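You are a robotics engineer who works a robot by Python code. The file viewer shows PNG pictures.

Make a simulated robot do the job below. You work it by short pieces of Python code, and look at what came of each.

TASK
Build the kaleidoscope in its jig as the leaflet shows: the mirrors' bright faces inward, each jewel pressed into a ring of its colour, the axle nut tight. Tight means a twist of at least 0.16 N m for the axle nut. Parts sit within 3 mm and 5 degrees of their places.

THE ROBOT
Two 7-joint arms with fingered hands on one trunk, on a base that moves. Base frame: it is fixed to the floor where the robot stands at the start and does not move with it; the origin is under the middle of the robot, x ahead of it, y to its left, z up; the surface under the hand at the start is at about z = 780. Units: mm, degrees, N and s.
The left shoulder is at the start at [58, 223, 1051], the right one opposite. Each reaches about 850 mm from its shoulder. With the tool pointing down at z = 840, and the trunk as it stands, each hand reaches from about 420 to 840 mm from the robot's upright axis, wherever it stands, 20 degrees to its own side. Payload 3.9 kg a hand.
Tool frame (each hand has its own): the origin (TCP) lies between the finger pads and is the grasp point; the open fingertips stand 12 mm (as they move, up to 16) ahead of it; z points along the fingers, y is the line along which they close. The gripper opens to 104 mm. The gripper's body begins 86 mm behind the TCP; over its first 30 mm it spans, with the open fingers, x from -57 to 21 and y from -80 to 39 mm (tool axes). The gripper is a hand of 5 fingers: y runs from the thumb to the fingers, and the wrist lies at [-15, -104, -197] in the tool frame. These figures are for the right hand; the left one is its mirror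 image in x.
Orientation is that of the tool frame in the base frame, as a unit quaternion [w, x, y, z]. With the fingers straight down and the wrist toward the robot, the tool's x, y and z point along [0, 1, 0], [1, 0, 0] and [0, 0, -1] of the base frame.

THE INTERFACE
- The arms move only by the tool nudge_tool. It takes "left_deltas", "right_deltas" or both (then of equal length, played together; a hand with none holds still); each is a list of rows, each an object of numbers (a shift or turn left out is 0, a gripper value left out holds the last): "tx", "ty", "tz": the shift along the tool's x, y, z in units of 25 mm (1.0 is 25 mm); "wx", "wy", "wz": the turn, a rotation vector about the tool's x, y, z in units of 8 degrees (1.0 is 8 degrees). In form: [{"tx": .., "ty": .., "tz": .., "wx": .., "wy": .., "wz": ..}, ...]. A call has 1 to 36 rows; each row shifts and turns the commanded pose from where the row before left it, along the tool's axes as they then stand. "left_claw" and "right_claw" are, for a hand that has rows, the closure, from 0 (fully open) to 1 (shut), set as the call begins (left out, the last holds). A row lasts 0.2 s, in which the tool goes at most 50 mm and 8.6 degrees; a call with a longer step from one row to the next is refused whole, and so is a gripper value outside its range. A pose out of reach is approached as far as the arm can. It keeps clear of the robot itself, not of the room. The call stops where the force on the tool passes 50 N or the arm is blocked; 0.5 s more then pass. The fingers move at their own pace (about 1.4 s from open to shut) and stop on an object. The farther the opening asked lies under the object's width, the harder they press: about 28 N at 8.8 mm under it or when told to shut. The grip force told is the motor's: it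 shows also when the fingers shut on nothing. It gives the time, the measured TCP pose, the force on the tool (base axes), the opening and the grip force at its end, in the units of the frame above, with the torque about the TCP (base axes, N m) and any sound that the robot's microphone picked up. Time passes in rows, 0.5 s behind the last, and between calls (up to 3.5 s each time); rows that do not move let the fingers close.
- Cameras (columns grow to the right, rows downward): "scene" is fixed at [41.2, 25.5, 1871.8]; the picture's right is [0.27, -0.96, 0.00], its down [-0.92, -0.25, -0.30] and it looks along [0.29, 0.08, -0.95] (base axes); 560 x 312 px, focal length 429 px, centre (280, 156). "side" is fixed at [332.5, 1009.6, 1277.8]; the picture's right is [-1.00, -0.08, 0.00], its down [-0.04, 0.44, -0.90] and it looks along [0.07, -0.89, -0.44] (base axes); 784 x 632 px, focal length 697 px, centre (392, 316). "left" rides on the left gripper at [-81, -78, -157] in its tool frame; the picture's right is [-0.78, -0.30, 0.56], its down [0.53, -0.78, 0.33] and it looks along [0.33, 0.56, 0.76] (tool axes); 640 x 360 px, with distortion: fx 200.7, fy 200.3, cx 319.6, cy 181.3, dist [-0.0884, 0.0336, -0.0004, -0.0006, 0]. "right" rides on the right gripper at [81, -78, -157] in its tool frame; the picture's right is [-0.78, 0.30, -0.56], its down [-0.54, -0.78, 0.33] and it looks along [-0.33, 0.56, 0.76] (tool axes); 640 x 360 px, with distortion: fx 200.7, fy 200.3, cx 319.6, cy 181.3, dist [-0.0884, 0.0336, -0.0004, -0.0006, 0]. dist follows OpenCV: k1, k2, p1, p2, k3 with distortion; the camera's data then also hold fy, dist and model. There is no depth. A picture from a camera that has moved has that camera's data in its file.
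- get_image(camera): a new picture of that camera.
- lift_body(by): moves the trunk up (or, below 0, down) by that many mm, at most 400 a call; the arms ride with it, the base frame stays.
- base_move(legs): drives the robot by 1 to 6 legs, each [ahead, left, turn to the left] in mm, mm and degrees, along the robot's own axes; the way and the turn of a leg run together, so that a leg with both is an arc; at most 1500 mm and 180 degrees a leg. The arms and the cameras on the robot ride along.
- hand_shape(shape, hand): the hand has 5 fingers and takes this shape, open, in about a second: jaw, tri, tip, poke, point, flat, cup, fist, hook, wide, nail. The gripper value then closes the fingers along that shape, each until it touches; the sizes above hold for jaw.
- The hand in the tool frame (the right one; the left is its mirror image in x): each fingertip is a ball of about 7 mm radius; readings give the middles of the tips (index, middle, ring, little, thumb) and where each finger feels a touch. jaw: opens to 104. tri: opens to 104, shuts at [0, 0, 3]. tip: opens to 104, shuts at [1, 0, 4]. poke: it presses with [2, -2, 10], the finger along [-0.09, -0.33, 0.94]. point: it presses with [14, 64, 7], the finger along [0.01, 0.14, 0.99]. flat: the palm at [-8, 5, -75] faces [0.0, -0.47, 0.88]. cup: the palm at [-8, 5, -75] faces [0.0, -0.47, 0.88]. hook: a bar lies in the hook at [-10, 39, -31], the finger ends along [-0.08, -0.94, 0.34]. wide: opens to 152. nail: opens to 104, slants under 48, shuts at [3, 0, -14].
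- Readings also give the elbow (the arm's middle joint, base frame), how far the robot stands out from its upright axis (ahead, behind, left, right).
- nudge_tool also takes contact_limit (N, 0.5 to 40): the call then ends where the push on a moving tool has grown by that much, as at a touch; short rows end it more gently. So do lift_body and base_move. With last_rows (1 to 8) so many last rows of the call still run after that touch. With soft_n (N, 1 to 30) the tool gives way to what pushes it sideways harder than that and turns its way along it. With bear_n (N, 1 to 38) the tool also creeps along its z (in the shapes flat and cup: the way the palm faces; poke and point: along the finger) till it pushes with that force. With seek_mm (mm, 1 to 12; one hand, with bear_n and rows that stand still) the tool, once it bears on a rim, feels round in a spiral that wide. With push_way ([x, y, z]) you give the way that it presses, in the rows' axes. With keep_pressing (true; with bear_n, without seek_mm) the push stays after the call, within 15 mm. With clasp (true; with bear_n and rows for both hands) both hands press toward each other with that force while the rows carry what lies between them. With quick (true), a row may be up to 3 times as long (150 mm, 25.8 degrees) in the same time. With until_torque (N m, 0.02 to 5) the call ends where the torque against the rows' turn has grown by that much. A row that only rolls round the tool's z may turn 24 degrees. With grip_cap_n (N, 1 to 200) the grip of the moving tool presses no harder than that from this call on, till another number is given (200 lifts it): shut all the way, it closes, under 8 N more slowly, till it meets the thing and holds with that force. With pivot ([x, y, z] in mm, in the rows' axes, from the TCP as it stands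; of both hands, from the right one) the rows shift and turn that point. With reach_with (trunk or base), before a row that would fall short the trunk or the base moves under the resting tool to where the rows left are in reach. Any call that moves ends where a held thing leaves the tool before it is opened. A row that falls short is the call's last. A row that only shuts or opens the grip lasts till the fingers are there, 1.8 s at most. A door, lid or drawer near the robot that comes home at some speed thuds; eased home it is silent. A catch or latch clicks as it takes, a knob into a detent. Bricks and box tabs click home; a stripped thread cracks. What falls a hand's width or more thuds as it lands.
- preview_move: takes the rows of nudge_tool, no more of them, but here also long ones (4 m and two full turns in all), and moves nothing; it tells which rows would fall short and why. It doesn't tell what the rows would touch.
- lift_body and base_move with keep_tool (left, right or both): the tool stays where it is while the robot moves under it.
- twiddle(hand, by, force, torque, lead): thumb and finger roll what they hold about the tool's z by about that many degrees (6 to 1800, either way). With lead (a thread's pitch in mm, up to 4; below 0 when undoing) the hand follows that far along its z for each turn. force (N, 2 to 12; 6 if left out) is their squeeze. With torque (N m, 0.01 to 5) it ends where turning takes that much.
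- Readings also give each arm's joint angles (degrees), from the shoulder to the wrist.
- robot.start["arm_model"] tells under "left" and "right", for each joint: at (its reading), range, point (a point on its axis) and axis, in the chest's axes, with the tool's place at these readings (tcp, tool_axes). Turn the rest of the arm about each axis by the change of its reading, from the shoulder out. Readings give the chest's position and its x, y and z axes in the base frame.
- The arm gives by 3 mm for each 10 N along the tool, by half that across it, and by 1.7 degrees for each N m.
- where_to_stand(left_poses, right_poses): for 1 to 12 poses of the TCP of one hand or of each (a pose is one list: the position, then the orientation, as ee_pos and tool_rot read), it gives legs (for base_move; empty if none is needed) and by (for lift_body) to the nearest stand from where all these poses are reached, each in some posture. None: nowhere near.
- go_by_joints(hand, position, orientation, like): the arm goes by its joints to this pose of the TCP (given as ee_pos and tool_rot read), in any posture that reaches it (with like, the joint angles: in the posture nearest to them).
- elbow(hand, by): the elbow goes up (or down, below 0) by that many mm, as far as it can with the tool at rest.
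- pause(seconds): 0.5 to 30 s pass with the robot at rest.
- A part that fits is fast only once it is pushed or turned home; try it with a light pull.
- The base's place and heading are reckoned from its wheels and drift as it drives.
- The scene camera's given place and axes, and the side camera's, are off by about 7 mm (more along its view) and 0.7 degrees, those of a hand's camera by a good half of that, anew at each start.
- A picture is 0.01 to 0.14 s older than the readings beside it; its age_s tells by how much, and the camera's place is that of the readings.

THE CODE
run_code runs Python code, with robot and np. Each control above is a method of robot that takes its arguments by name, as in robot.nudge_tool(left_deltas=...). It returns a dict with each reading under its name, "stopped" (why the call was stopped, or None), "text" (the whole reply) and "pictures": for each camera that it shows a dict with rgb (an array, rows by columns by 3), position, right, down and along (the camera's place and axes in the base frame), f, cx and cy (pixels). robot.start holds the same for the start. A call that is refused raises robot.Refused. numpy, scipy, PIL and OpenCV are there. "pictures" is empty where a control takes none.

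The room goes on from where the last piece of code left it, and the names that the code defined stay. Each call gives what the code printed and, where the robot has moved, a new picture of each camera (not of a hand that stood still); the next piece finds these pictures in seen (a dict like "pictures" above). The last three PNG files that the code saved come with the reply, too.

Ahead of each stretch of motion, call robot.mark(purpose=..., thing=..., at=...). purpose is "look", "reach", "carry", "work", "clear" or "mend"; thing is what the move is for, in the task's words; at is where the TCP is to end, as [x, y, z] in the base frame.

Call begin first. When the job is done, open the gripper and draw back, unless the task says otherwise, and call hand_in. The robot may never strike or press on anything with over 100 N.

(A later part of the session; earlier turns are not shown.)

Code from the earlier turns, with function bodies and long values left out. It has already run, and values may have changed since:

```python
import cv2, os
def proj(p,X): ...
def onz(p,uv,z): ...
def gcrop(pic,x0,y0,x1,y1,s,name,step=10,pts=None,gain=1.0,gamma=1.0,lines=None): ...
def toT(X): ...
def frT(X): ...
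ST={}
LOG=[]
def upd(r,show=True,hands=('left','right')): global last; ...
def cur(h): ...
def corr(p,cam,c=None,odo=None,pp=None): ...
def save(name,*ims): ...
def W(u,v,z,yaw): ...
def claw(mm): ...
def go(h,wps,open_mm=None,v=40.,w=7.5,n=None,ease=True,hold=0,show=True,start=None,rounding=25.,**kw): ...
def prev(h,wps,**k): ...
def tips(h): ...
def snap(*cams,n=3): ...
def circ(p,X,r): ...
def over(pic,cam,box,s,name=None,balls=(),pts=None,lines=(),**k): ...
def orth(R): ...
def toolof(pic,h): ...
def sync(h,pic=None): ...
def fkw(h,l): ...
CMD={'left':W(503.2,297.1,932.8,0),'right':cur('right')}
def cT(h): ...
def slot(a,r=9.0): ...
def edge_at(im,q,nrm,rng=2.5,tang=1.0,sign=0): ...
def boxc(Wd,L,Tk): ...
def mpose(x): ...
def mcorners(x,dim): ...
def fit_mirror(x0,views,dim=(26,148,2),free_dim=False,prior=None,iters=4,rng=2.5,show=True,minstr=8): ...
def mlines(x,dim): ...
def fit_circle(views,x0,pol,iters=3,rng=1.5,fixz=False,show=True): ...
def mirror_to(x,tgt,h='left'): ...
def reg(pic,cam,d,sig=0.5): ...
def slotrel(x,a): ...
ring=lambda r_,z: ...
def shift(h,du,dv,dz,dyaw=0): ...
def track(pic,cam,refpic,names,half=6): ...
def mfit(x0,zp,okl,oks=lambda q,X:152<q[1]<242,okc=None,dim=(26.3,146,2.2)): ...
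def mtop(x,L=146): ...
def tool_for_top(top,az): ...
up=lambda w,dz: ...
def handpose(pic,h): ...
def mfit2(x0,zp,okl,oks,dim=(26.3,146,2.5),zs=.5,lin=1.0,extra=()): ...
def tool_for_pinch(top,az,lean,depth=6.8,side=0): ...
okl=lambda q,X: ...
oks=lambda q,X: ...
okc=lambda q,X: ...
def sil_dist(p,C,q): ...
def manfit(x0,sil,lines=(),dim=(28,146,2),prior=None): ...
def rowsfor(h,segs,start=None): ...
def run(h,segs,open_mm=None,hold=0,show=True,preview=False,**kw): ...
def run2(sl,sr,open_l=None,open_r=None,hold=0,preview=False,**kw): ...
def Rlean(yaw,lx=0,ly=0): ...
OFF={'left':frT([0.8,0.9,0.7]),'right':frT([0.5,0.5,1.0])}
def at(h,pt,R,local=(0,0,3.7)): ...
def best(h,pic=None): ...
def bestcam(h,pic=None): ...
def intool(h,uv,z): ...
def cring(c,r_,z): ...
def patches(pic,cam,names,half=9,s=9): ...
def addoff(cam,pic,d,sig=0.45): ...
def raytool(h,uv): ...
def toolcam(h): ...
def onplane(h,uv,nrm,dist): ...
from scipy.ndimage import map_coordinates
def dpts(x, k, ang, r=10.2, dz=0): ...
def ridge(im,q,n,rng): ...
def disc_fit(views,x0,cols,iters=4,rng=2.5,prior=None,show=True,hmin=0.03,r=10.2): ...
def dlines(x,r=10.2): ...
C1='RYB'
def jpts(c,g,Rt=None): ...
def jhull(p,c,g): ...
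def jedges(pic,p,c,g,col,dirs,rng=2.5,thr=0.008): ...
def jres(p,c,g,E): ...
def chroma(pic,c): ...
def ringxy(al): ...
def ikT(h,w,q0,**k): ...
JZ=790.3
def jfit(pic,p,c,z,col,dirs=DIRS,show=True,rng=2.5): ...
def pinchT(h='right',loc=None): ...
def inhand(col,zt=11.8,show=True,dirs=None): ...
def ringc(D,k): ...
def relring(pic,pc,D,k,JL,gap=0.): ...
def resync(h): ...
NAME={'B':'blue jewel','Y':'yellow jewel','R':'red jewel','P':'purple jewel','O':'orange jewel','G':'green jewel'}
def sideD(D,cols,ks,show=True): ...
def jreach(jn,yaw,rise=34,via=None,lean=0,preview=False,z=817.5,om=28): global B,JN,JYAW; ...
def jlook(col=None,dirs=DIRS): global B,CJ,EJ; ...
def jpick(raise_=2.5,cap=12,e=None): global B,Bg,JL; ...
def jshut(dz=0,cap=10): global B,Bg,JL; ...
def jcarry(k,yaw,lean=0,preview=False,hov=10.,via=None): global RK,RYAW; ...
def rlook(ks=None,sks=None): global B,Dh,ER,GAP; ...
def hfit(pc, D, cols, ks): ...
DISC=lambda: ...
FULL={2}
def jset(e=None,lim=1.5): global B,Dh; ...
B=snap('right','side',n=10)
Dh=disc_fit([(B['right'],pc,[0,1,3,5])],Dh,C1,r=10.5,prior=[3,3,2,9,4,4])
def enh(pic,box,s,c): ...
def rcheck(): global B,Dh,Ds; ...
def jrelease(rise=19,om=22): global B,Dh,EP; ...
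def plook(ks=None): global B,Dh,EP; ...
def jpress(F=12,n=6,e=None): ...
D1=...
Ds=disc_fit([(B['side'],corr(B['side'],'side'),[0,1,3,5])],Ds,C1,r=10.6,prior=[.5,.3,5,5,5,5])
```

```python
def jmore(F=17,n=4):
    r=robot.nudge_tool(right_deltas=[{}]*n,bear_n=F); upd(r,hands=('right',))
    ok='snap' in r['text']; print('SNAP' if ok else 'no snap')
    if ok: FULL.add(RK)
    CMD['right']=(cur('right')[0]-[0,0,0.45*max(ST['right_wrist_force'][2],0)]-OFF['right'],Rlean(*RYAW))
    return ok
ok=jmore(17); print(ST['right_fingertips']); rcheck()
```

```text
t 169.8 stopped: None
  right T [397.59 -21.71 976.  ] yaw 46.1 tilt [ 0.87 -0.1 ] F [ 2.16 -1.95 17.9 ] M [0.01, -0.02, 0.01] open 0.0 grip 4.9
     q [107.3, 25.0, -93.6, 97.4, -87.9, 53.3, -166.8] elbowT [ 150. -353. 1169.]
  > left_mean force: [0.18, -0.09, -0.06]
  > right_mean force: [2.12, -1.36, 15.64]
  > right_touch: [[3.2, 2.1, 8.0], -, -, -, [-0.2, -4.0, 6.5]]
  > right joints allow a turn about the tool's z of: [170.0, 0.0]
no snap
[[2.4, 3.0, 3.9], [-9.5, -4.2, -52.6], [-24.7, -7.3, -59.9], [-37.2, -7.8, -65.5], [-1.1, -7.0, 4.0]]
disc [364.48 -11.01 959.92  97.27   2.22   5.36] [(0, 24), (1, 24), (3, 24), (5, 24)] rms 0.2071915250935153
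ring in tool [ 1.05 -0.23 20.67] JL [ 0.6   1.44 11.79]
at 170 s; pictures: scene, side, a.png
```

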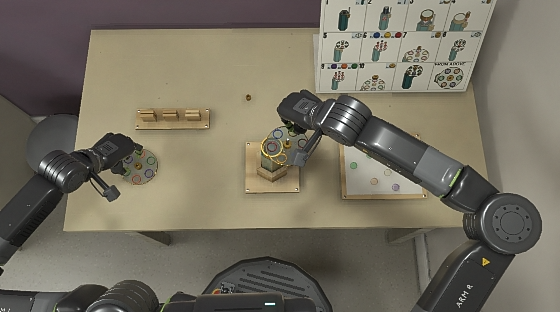

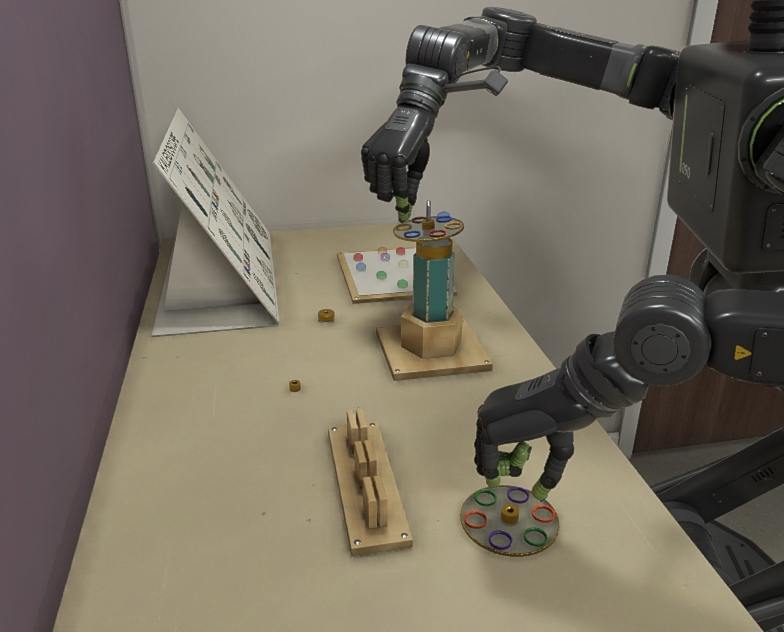

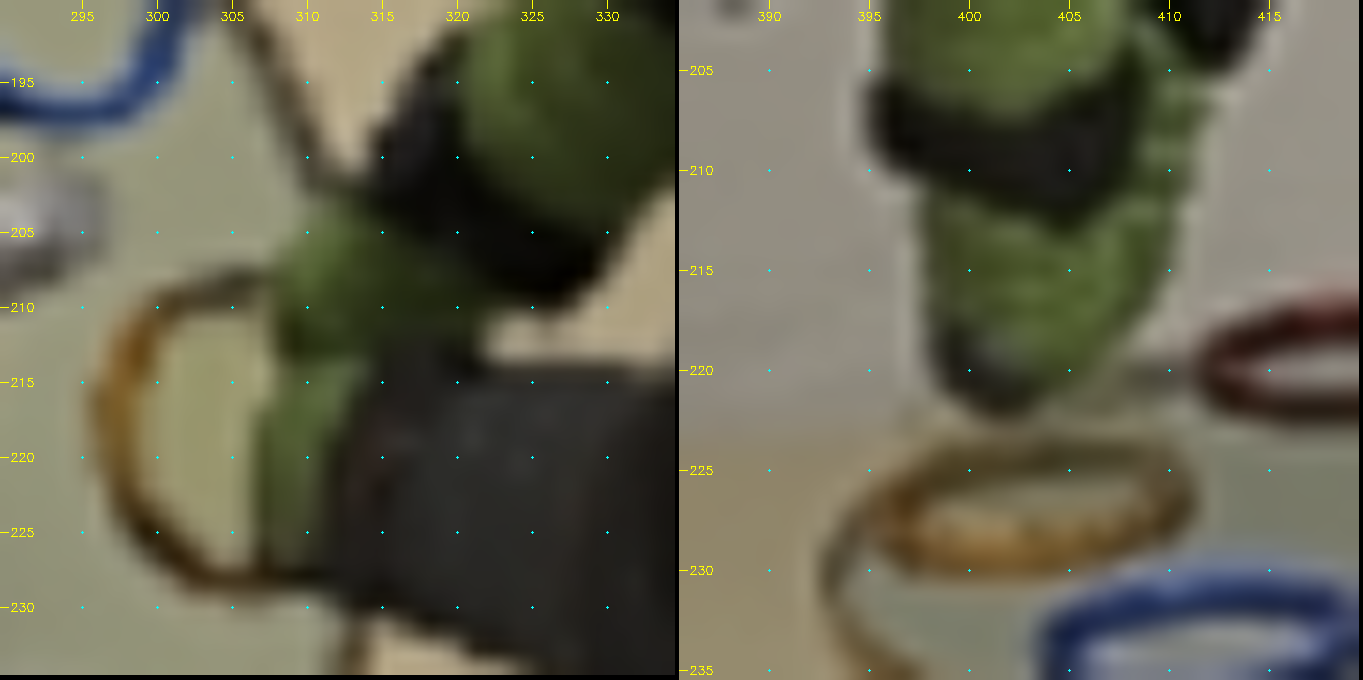

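```python
r_=robot.get_image(camera='side'); print({k:v for k,v in r_.items() if k!='pictures'})
```

```text
{'stopped': None, 'text': 'taken', 'taken': ''}
at 170 s; pictures: none, as the robot has not moved
```

```python
robot.mark(purpose='look',thing='yellow jewel',at=list(CMD['right'][0]+[0,0,22]))
run('right',[([shift('right',-1,-1.5,22)],dict(n=3))]); resync('right')
B=snap('right','side',n=12); pc=corr(B['right'],'right'); ps=corr(B['side'],'side')
Ds=disc_fit([(B['side'],ps,[0,1,3,5])],np.r_[Ds[:4],0,0],C1,r=10.5,prior=[.5,.3,5,5,5,5]); print(ringc(Ds,4),proj(ps,frT(ringc(Ds,4))),proj(ps,frT(ringc(Ds,2))))
Dh=hfit(pc,np.r_[Ds[:4],0,0],C1,[0,1,3,5])
a=gcrop(B['side'],388,205,418,232,24,None,gamma=1.3,gain=1.3,step=5)
b=gcrop(B['side'],430,205,460,232,24,None,gamma=1.3,gain=1.3,step=5)
save('a.png',a,b)
q=proj(pc,frT(Dh[:3]))[0]
gcrop(B['right'],q[0]-55,q[1]-55,q[0]+55,q[1]+55,9,'b.png',gamma=1.0,step=0);
```

```text
t 170.9 stopped: None
  right T [393.66 -24.67 987.4 ] yaw 46.1 tilt [ 0.07 -0.57] F [ 0.36  0.94 -0.1 ] M [0.02, -0.01, 0.0] open 0.0 grip 10.3
     q [108.4, 25.0, -92.7, 97.2, -86.2, 55.4, -167.2] elbowT [ 151. -351. 1177.]
  > right joints allow a turn about the tool's z of: [170.0, 0.0]
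   err T [-2.43 -0.96 -1.55] rot [ 0.36 -0.45 -0.06] rows 3
disc [362.8   -9.41 958.16  93.38   0.19   0.17] [(0, 22), (1, 19), (3, 14), (5, 21)] rms 0.3596845765397664
[394.22 -25.15 958.02] [[404.13 224.63]] [[445.43 221.05]]
disc [364.01  -8.23 959.3   94.75   0.24  -0.  ] [(0, 24), (1, 16), (3, 24), (5, 24)] rms 0.29349055026448934
at 171 s; pictures: scene, right, side, a.png, b.png
```

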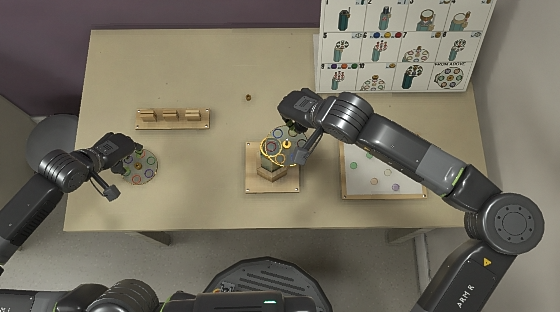

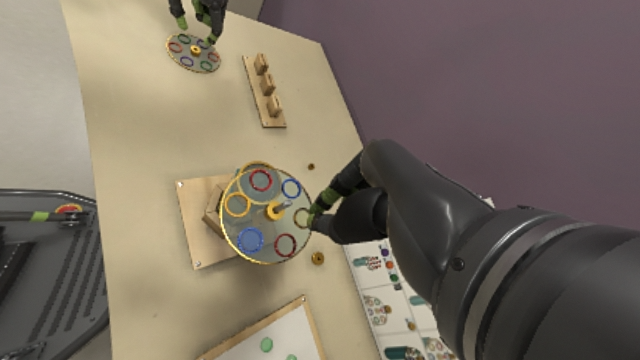

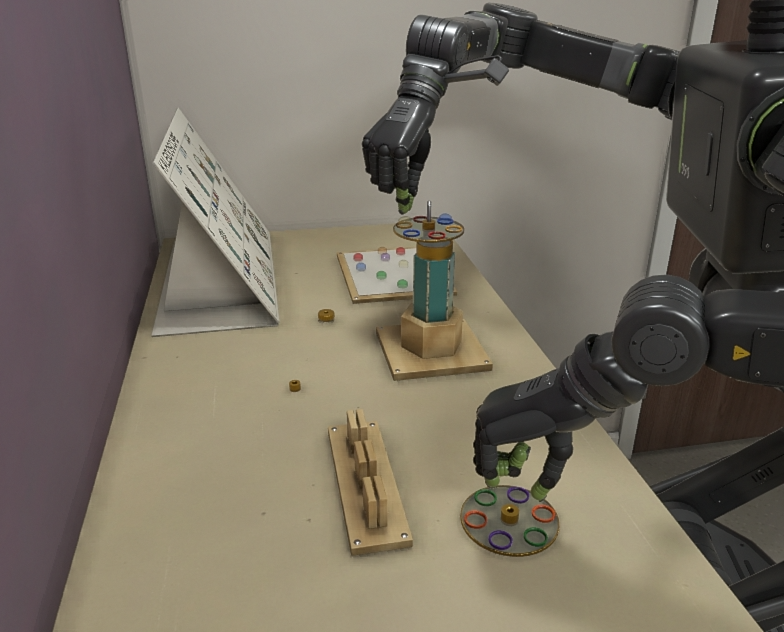

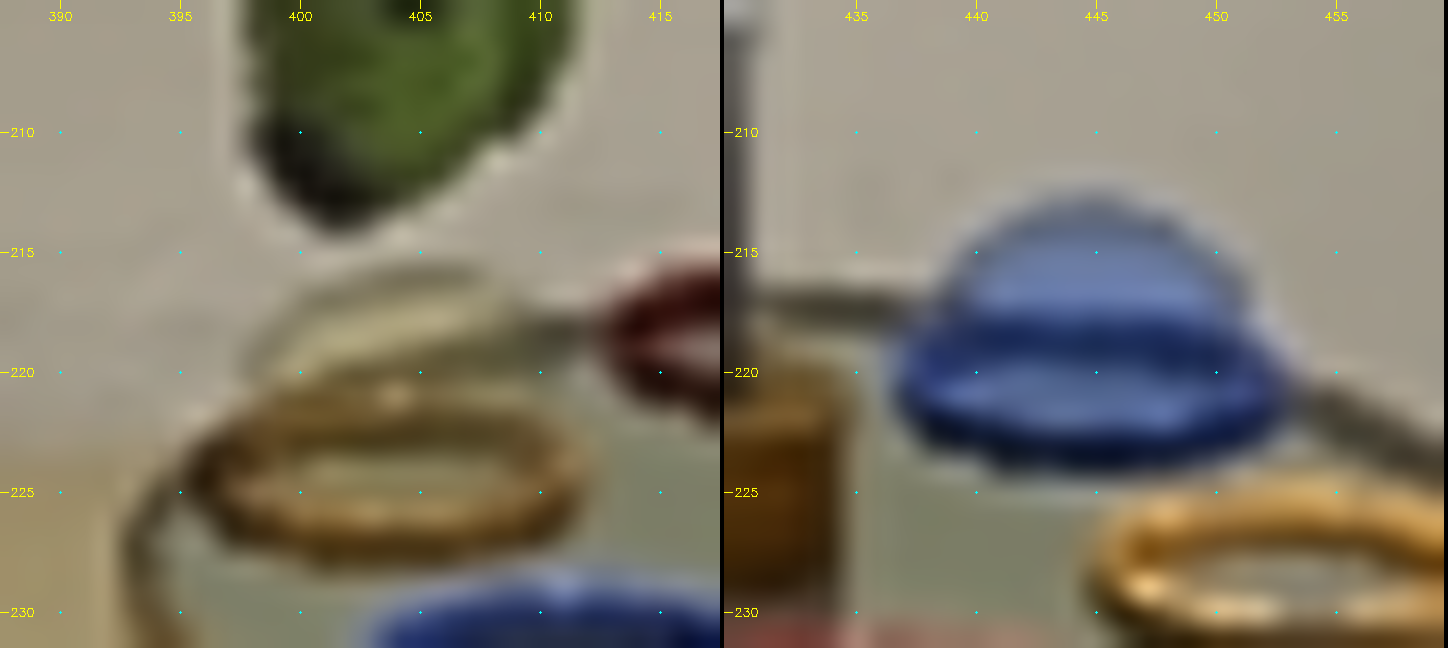

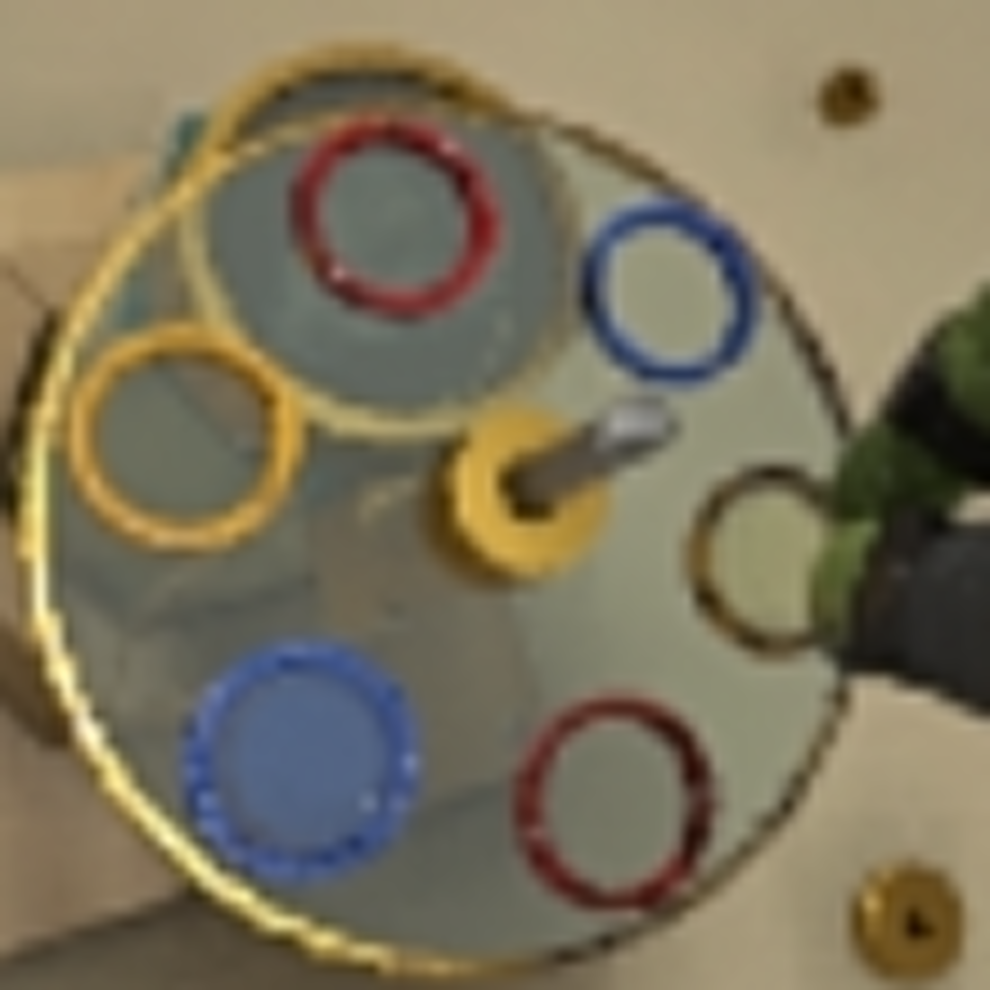

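```python
D1=np.r_[363.5,-9.3,958.1,94,0,0]
p,R=toolof(B['right'],'right'); rc=ringc(Dh,RK); EP=rc+[0,0,9.5]-toT(p+R@np.array([0.5,-1.5,11.3])); print(EP)
e=EP[:2]+np.array([-4.0,0.8])+[-1.2,-1.0]
robot.mark(purpose='mend',thing='yellow jewel',at=list(CMD['right'][0]-[0,0,12]))
r=run('right',[([shift('right',e[0],e[1],EP[2]+2)],dict(n=2,ease=False))],hold=6,bear_n=12)
ok='snap' in r['text']; print(ok,ST['right_fingertips']); rcheck()
```

```text
[ 2.7   3.1  -8.69]
t 172.8 stopped: None
  right T [394.33 -22.99 974.7 ] yaw 46.1 tilt [ 0.54 -0.44] F [ 2.91 -1.84 11.6 ] M [-0.08, -0.01, 0.03] open 0.0 grip 5.2
     q [107.2, 25.1, -93.4, 98.2, -88.6, 53.8, -165.9] elbowT [ 152. -353. 1168.]
  > left_mean force: [0.01, -0.11, 0.01]
  > right_mean force: [2.41, -0.58, 11.7]
  > right joints allow a turn about the tool's z of: [170.0, 0.0]
  > heard: snap
   err T [ 3.67 -0.72 -5.01] rot [-0.06 -0.69 -0.06] rows 8
True [[1.8, 3.4, 3.8], [-9.5, -3.6, -53.3], [-25.4, -5.6, -60.5], [-36.3, -7.1, -65.3], [-4.3, -6.3, 2.3]]
disc [364.4   -9.12 959.92  94.79   3.09   5.88] [(0, 24), (1, 24), (3, 24), (5, 24)] rms 0.20491665053019958
ring in tool [-1.89 -0.06 19.63] JL [ 0.6   1.44 11.79]
at 173 s; pictures: scene, right, side, a.png
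```

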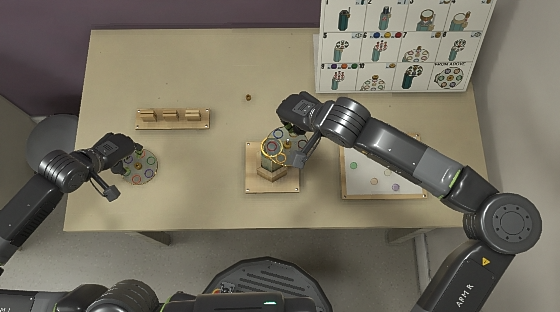

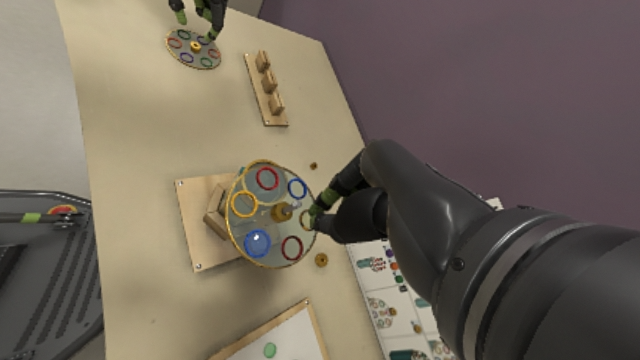

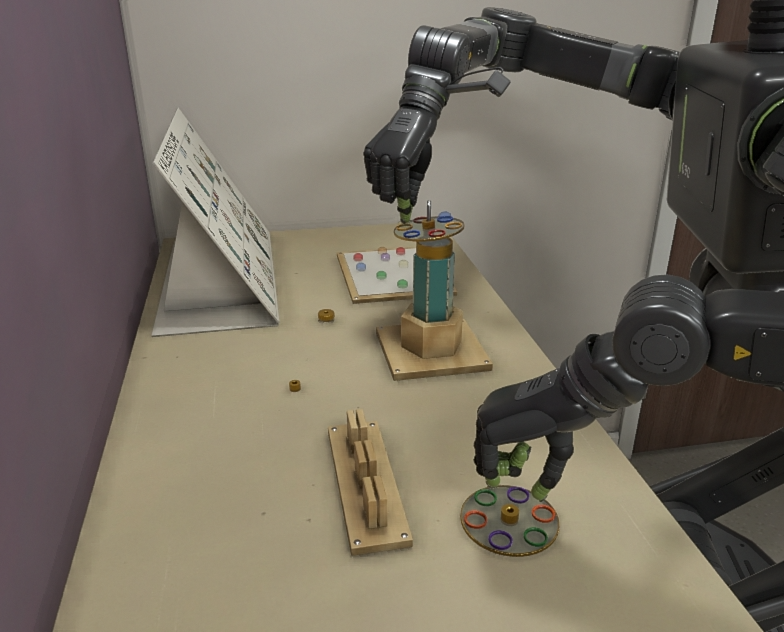

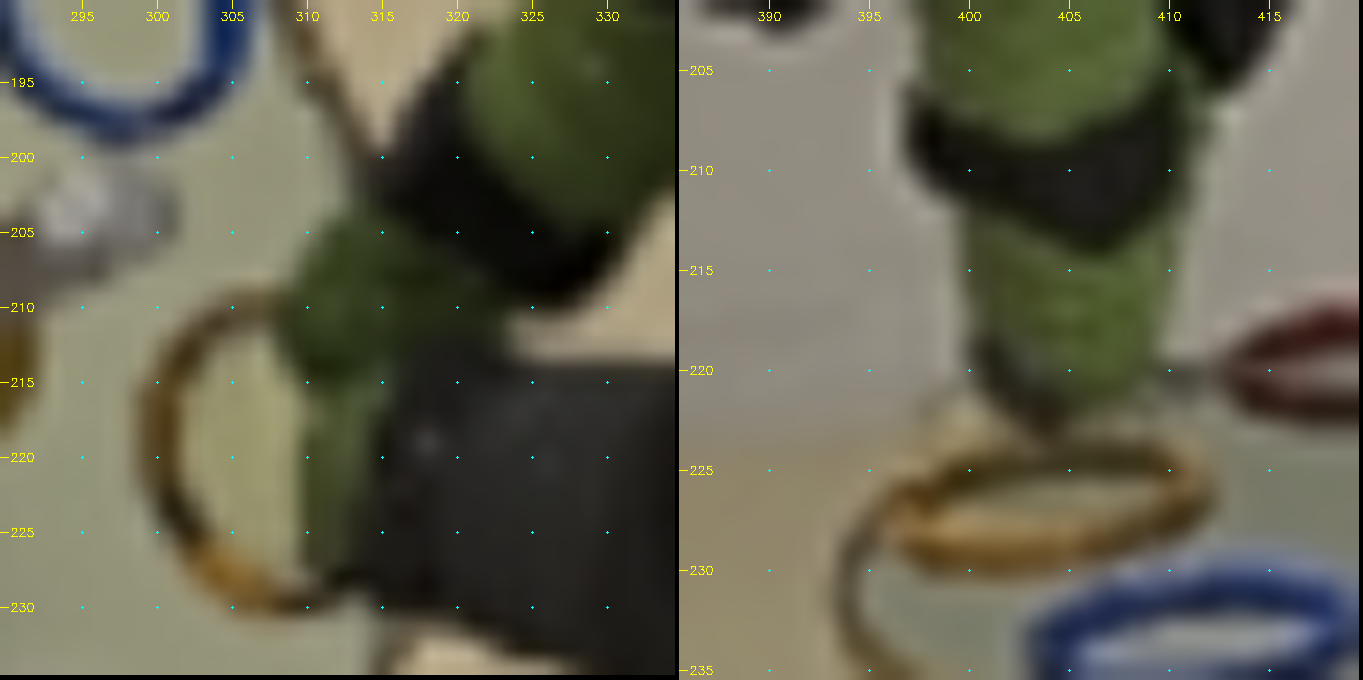

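```python
FULL.add(4)
CMD['right']=(cur('right')[0]-[0,0,5]-OFF['right'],Rlean(*RYAW))
jreach('R2',12,preview=True)
jreach('R2',12,om=27)
D1=sideD(D1,C1,[0,1,3,5])
```

```text
14 every row is in reach
t 176.7 stopped: None
  right T [ 335.64 -341.88  821.8 ] yaw 12.4 tilt [-0.17 -0.16] F [-0.53 -0.79 -0.1 ] M [0.0, -0.01, 0.0] open 25.9 grip 0.1
     q [96.3, 66.1, -106.4, 104.7, -104.9, 38.9, -162.5] elbowT [ -40. -475. 1103.]
  > right joints allow a turn about the tool's z of: [340.0, 0.0]
   err T [ 0.84 -0.48  1.7 ] rot [ 0.2  -0.12 -0.44] rows 14
jewel [ 335.4  -339.16] 24 rms 0.56 bias 0.55
pinch [ 335.02 -341.65  818.05] corr [0.38 2.49] chest [-99.5, 44.9, 1108.6]
disc [362.24  -9.28 958.02  91.97   0.11   0.11] [(0, 21), (1, 18), (3, 13), (5, 21)] rms 0.35350973864979296
at 177 s; pictures: scene, right, side, a.png
```

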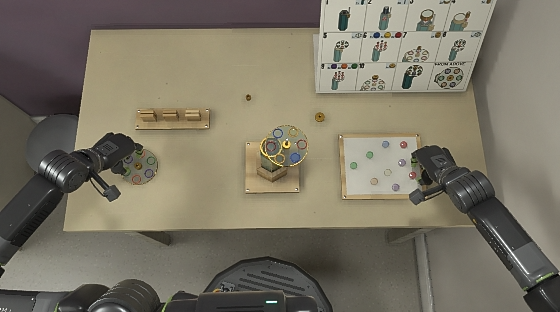

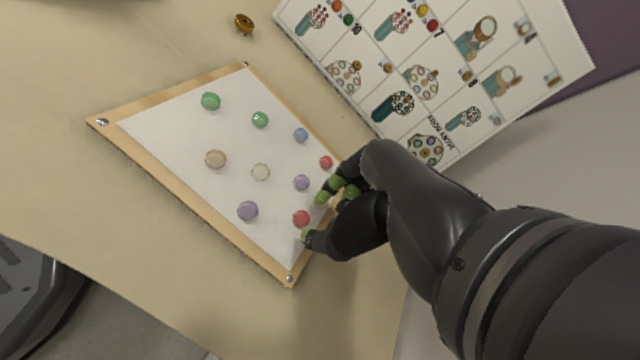

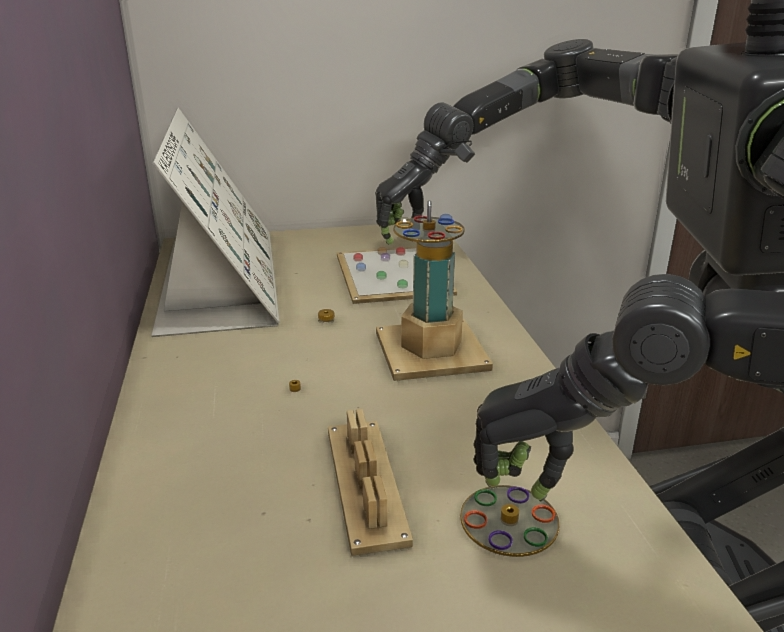

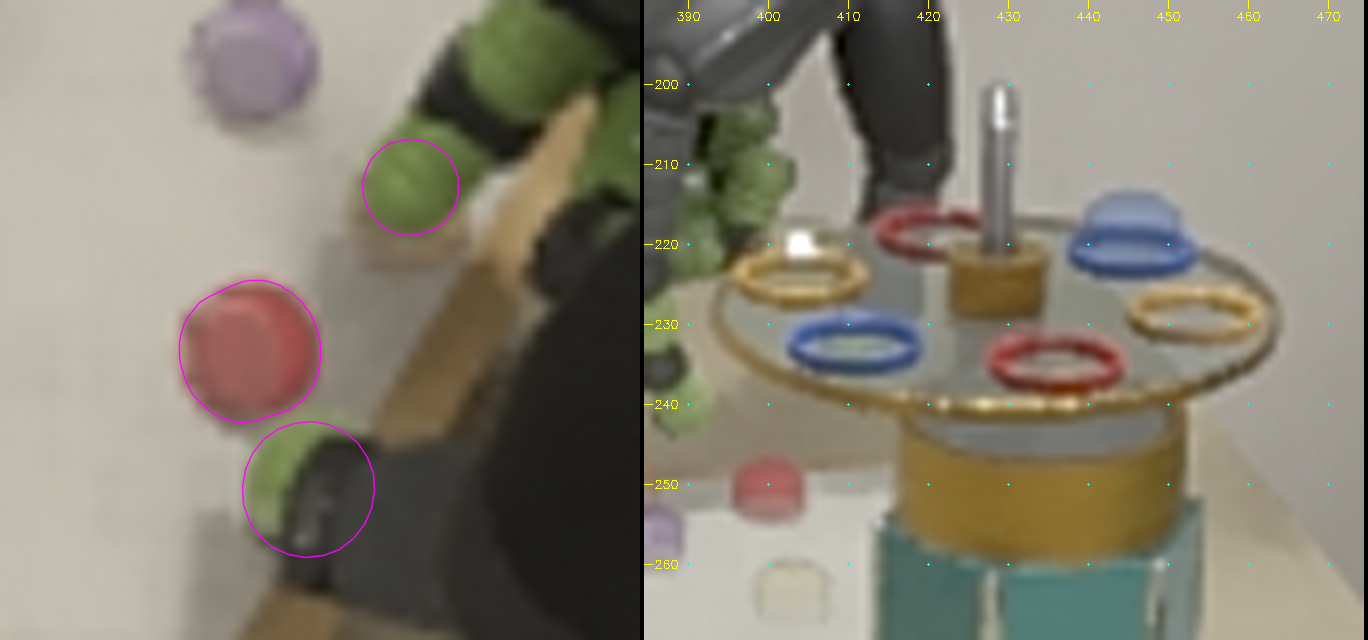

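```python
def jpick(e=None,dz=0.2):
    e=EJ if e is None else e; z=pinchT()[2]; d=z-798.7
    r=run('right',[([shift('right',e[0],e[1],-(d-9)),shift('right',e[0],e[1],-(d-3.5))],dict(n=3,ease=False)),([shift('right',e[0],e[1],-(d+5))],dict(n=7,ease=False))],contact_limit=1.5)
    if r['stopped'] is None: print('NO TOUCH'); return False
    z=toT(cur('right')[0])[2]
    if z>805.5: print('HIGH TOUCH'); return False
    jshut(dz); return ST['right_gripper_force']>6 and 11<ST['right_opening']<18
ok=jpick(); print(ok,last.get('right_touch'))
```

```text
t 179.1 stopped: stopped in row 9 (right hand): the force on the tool changed by as much as was asked; the commanded pose now lies on the row's line, as far along as the tool got
  right T [ 335.15 -338.43  802.1 ] yaw 12.4 tilt [-0.08 -0.08] F [-0.68 -0.23  1.2 ] M [0.01, 0.01, -0.01] open 26.0 grip 0.1
     q [93.7, 65.1, -106.8, 104.0, -107.9, 36.6, -160.4] elbowT [ -33. -476. 1094.]
  > right_touch: [[2.7, 21.8, 11.8], -, -, -, -]
  > right joints allow a turn about the tool's z of: [340.0, 0.0]
  > stopped in row 9 (right hand): the force on the tool changed by as much as was asked; the commanded pose now lies on the row's line, as far along as the tool got
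   err T [-0.04  0.49  6.35] rot [ 0.1  -0.06 -0.38] rows 10
t 181.0 stopped: None
  right T [ 335.31 -338.58  802.5 ] yaw 12.4 tilt [-0.17 -0.16] F [ 0.16 -0.56  1.5 ] M [-0.01, 0.02, 0.01] open 13.3 grip 9.8
     q [93.8, 65.2, -106.8, 104.1, -107.8, 36.7, -160.5] elbowT [ -33. -476. 1094.]
  > left_mean force: [0.08, -0.07, 0.09]
  > right_mean force: [0.15, -0.66, 0.53]
  > right_touch: [[0.7, 8.2, 4.2], -, -, -, [0.2, -8.9, 3.8]]
  > right joints allow a turn about the tool's z of: [340.0, 0.0]
   err T [0.13 0.34 0.2 ] rot [ 0.2  -0.12 -0.38] rows 3
[[0.5, 11.7, 3.9], [-8.1, -3.5, -56.2], [-25.2, -5.9, -63.9], [-35.8, -7.4, -68.6], [-0.2, -14.4, 3.1]]
jewel [ 335.97 -339.34] 16 rms 0.30 bias 0.20
JL [-0.87  0.69 12.37]
True [[0.7, 8.2, 4.2], None, None, None, [0.2, -8.9, 3.8]]
at 181 s; pictures: scene, right, side, a.png
```

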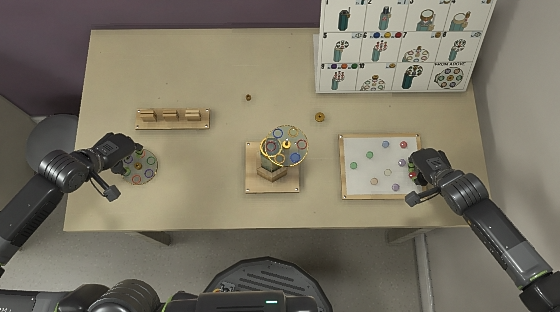

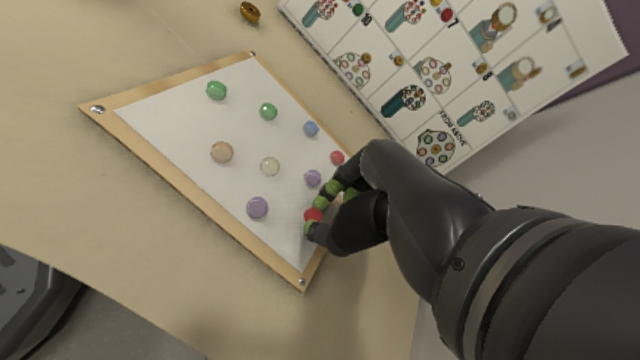

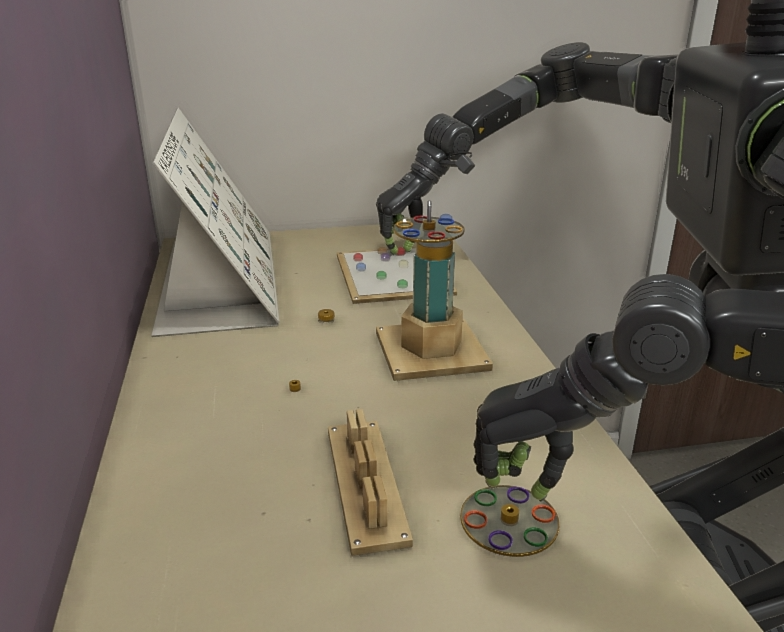

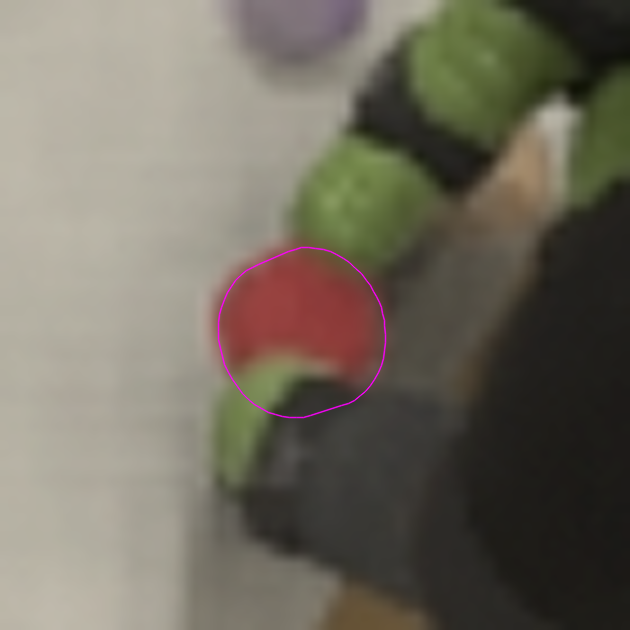

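```python
def inhand2(col):
    p,R=best('right'); zt=min(toT(p)[2]-JZ,12.3)
    a=inhand('D',zt,dirs=np.radians(np.r_[0:41:10,150:261:10])); b=inhand(col,zt); print(a,b); return a,b
a_,b_=inhand2('R')
JL=np.array([0.7,0.9,12.2])
jcarry(3,4)
```

```text
jewel [ 335.96 -338.52] 17 rms 0.48 bias 0.33
jewel [ 335.93 -339.31] 16 rms 0.30 bias 0.19
[-0.08  0.86 12.3 ] [-0.84  0.66 12.3 ]
t 185.3 stopped: None
  right T [361.08 -44.2  976.6 ] yaw 4.5 tilt [-0.21 -0.47] F [ 0.25  0.14 -1.  ] M [0.02, 0.0, 0.02] open 13.4 grip 10.3
     q [113.6, 24.7, -95.8, 113.3, -109.9, 73.1, -106.0] elbowT [ 146. -348. 1194.]
  > right_touch: [[0.7, 8.4, 4.6], -, -, -, [1.5, -10.0, 5.7]]
  > right joints allow a turn about the tool's z of: [320.0, -40.0]
   err T [-1.02  1.47 -2.55] rot [ 0.24 -0.45 -0.5 ] rows 16
[[0.5, 11.7, 3.9], [-8.5, -2.3, -57.6], [-25.4, -5.3, -65.5], [-37.5, -6.3, -69.5], [-0.2, -14.4, 3.1]] [-99.7, 45.7, 1107.1]
disc [366.83  -7.04 956.22  93.32   0.83  -1.26] [(0, 24), (1, 21), (5, 24)] rms 0.26380620119845494
ring-jewel [ 5.52  1.45 -8.95]  by side model [ 0.1  -0.84 -6.76]
at 185 s; pictures: scene, right, side, a.png
```

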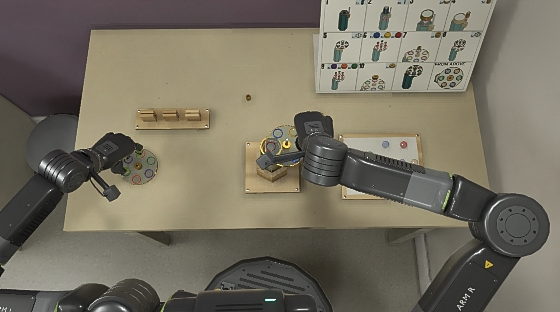

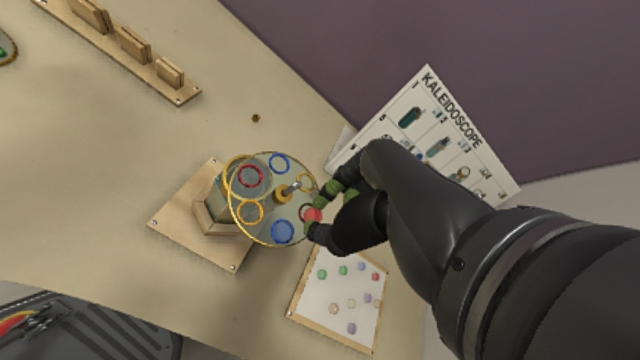

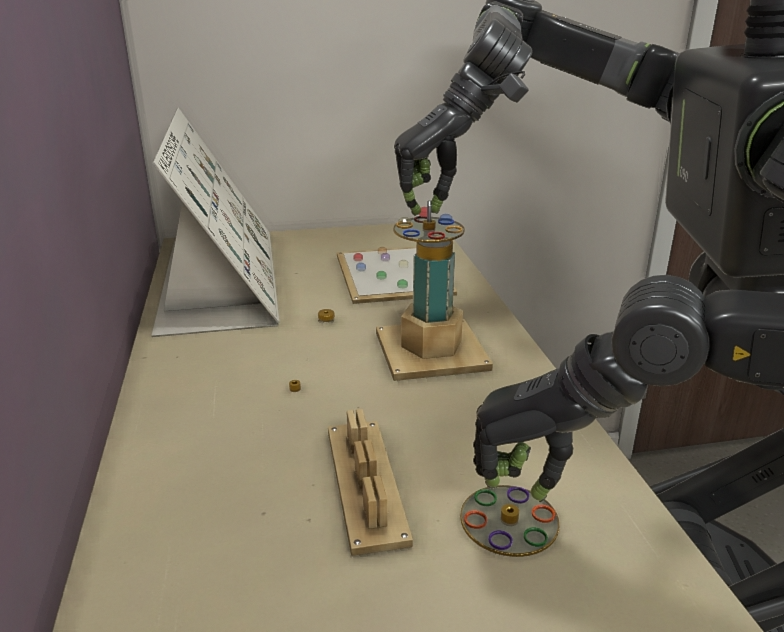

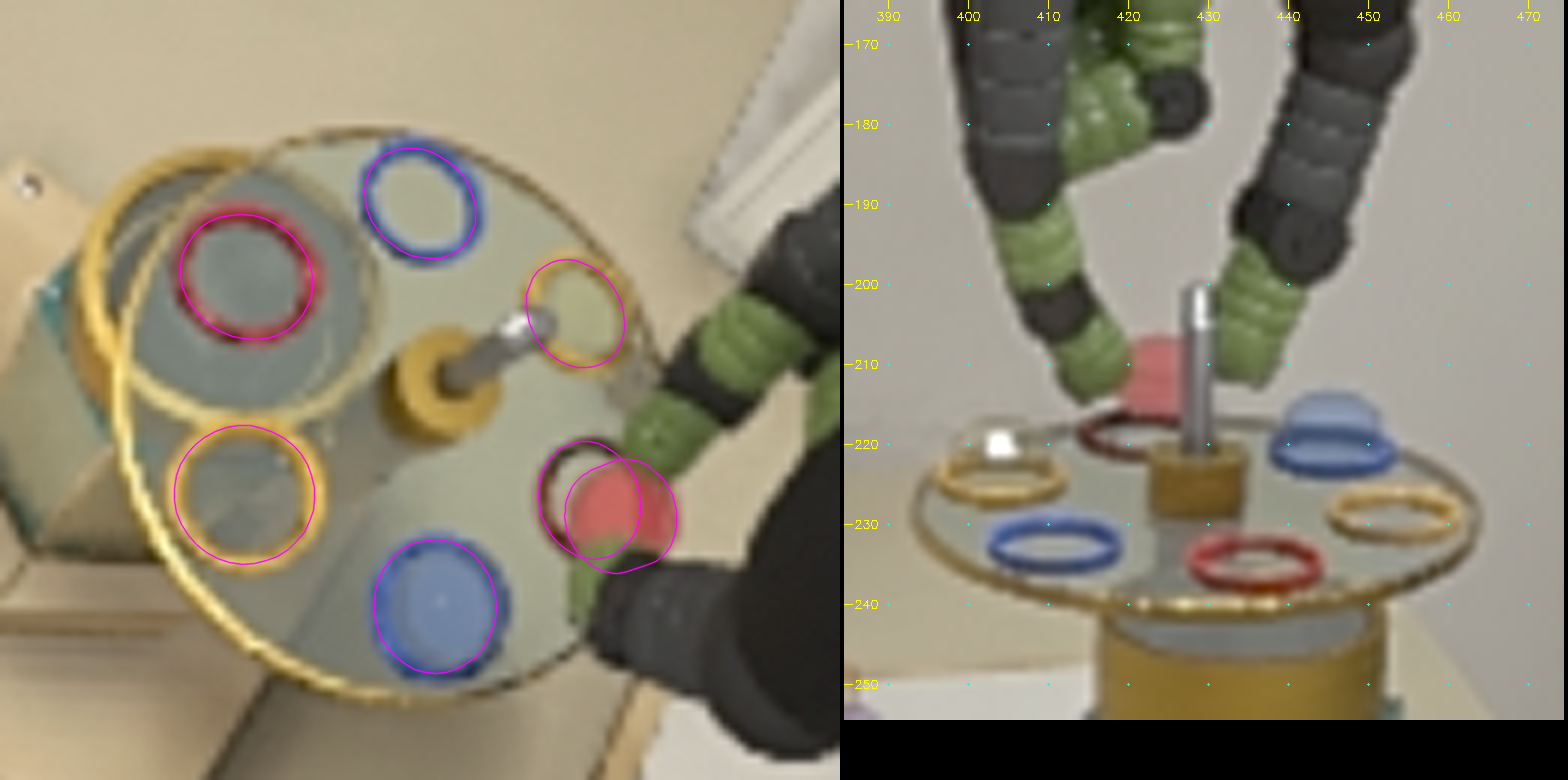

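```python
def hfit(pc,D,cols,ks,zs=0.3):
    ang=np.radians(np.arange(0,360,15.)); ims={c:cv2.GaussianBlur(chroma(B['right'],c),(0,0),.7) for c in cols}; bs=None
    for du in np.arange(-6,6.1,1):
        for dv in np.arange(-6,6.1,1):
            x=np.array([D[0]+du,D[1]+dv,D[2],D[3],0,0]); s=0
            for k in ks:
                for r_,w in((10.6,2),(7.5,-1),(13.5,-1)):
                    q=proj(pc,dpts(x,k,ang,r_)); s+=w*map_coordinates(ims[cols[k%3]],[q[:,1],q[:,0]],order=1).mean()
            if bs is None or s>bs[0]: bs=(s,x)
    return disc_fit([(B['right'],pc,ks)],bs[1],cols,r=10.5,prior=[9,9,2,9,.7,.7],rng=2)
def relz(pc,Dh,k,z):
    """the ring's centre as the hand camera sees it, put on the known height"""
    return toT(onz(pc,proj(pc,frT(ringc(Dh,k)))[0],z)[0])
pc=corr(B['right'],'right'); Dh=hfit(pc,D1,C1,[0,1,5,4]); p,R=toolof(B['right'],'right'); Jh=toT(p+R@JL)
print(ringc(Dh,3)-Jh,relz(pc,Dh,3,958.0)-Jh)
ER=relz(pc,Dh,3,958.0)-Jh; GAP=-ER[2]
def jset(e=None,lim=1.5):
    e=ER if e is None else e; d=GAP-2
    r=run('right',[([shift('right',e[0],e[1],-max(d-3,0))],dict(n=2,ease=False)),([shift('right',e[0],e[1],-(d+9))],dict(n=10,ease=False))],contact_limit=lim)
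    rcheck()
jset()
```

```text
disc [366.13  -6.97 957.92  93.09  -0.15  -0.67] [(0, 24), (1, 21), (5, 24), (4, 20)] rms 0.23076708840956306
[ 4.68  1.5  -6.67] [ 4.7   1.49 -6.7 ]
t 187.8 stopped: stopped in row 10 (right hand): the force on the tool changed by as much as was asked; the commanded pose now lies on the row's line, as far along as the tool got
  right T [364.59 -44.24 968.5 ] yaw 4.5 tilt [-0.38 -0.61] F [ 0.15 -1.7   0.7 ] M [-0.01, -0.01, 0.03] open 12.8 grip 9.9
     q [112.7, 24.2, -96.4, 112.8, -111.0, 72.5, -105.9] elbowT [ 148. -348. 1189.]
  > right_touch: [[1.4, 7.9, 5.5], -, -, -, [2.7, -8.7, 4.4]]
  > right joints allow a turn about the tool's z of: [320.0, -40.0]
  > heard: snap
  > stopped in row 10 (right hand): the force on the tool changed by as much as was asked; the commanded pose now lies on the row's line, as far along as the tool got
   err T [-2.2  -0.05  3.06] rot [ 0.43 -0.58 -0.5 ] rows 12
disc [364.92  -8.52 958.59  91.92   5.1   -3.59] [(0, 24), (1, 22), (5, 24)] rms 0.18898562057920526
ring in tool [ 1.49  2.04 14.68] JL [ 0.7  0.9 12.2]
at 188 s; pictures: scene, right, side, a.png
```

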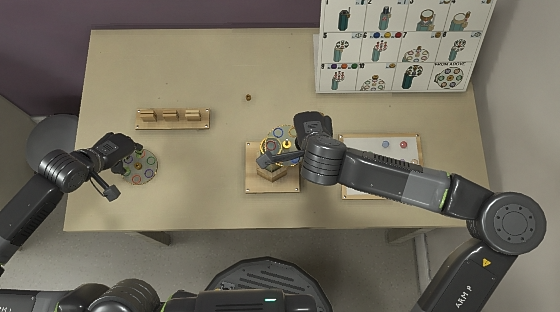

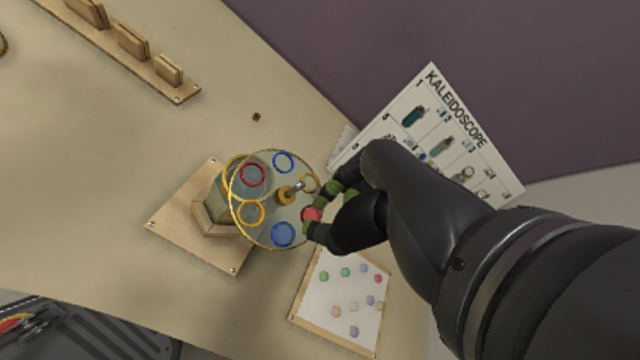

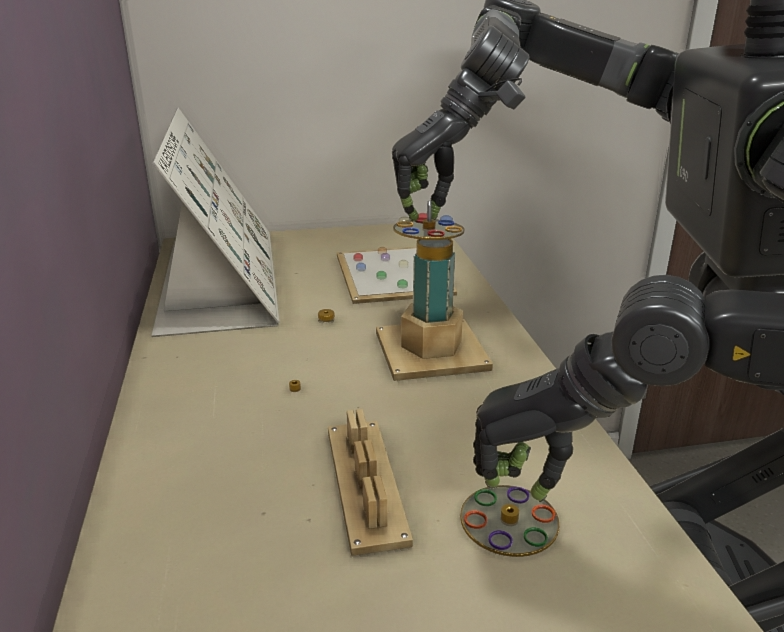

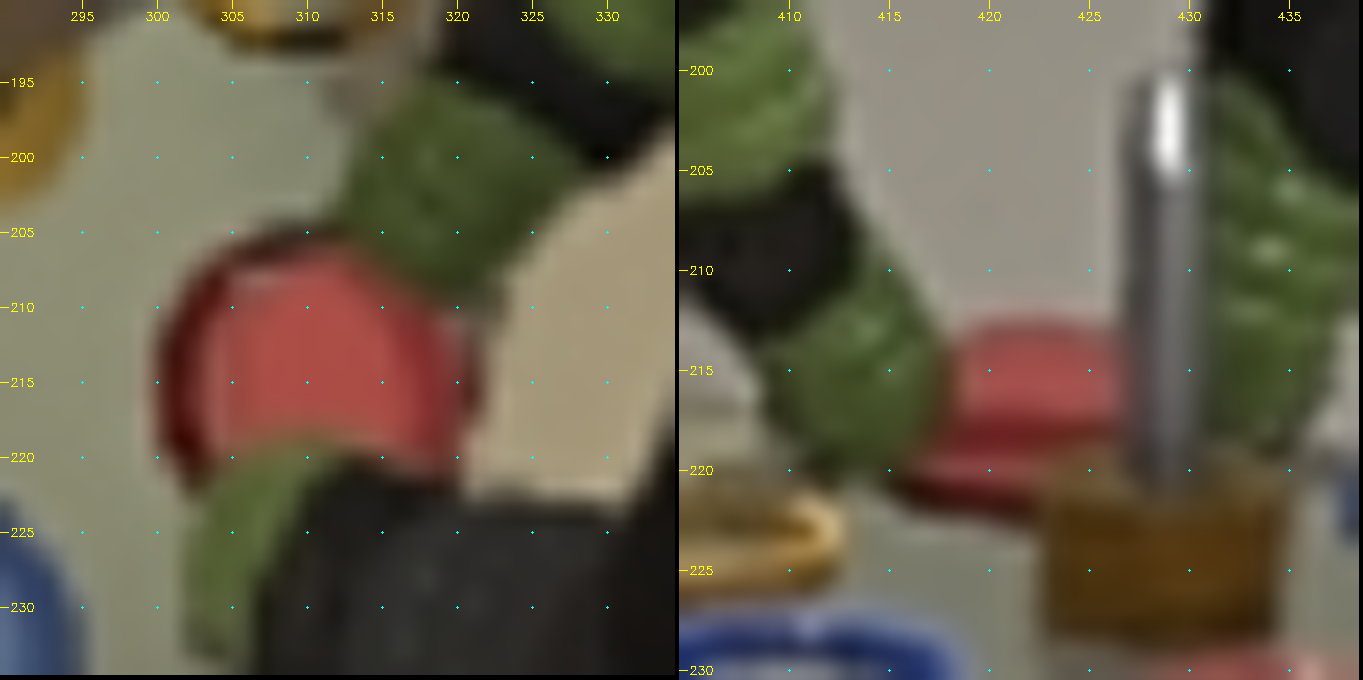

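```python
def plook(ks=None):
    global B,Dh,EP,Ds
    D,cols=DISC(); B=snap('right','side',n=8); pc=corr(B['right'],'right'); ps=corr(B['side'],'side')
    ks=[k for k in range(6) if k!=RK] if ks is None else ks
    Dh=hfit(pc,np.r_[D[:3],Dh[3],0,0],cols,ks)
    p,R=toolof(B['right'],'right'); rc=relz(pc,Dh,RK,D[2]); EP=rc+[0,0,9.5]-toT(p+R@np.array([0.5,-1.2,11.3])); print('top-tips',EP)
    q=proj(pc,frT(rc))[0]
    a=gcrop(B['right'],q[0]-45,q[1]-40,q[0]+30,q[1]+25,10,None,lines=[proj(pc,l) for l in dlines(Dh,10.6)],gamma=0.9,step=0)
    q=proj(ps,frT(ringc(D,RK)))[0]
    b=gcrop(B['side'],q[0]-15,q[1]-16,q[0]+15,q[1]+11,24,None,gamma=1.0,step=5)
    save('a.png',a,b)
jrelease(rise=16)
```

```text
t 189.1 stopped: None
  right T [365.68 -42.57 984.4 ] yaw 4.5 tilt [-0.21 -0.47] F [-0.67  1.33 -0.3 ] M [0.04, 0.01, -0.03] open 21.7 grip 0.1
     q [114.1, 24.2, -95.1, 112.0, -108.8, 73.4, -107.1] elbowT [ 146. -348. 1196.]
  > right joints allow a turn about the tool's z of: [320.0, -40.0]
   err T [-1.12  1.62 -0.1 ] rot [ 0.24 -0.45 -0.5 ] rows 4
disc [364.33  -7.88 958.69  91.49  -0.39  -0.18] [(0, 24), (1, 17), (2, 16), (4, 18), (5, 24)] rms 0.2894849472264298
top-tips [ 2.38 -0.11 -5.94]
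at 189 s; pictures: scene, right, side, a.png
```

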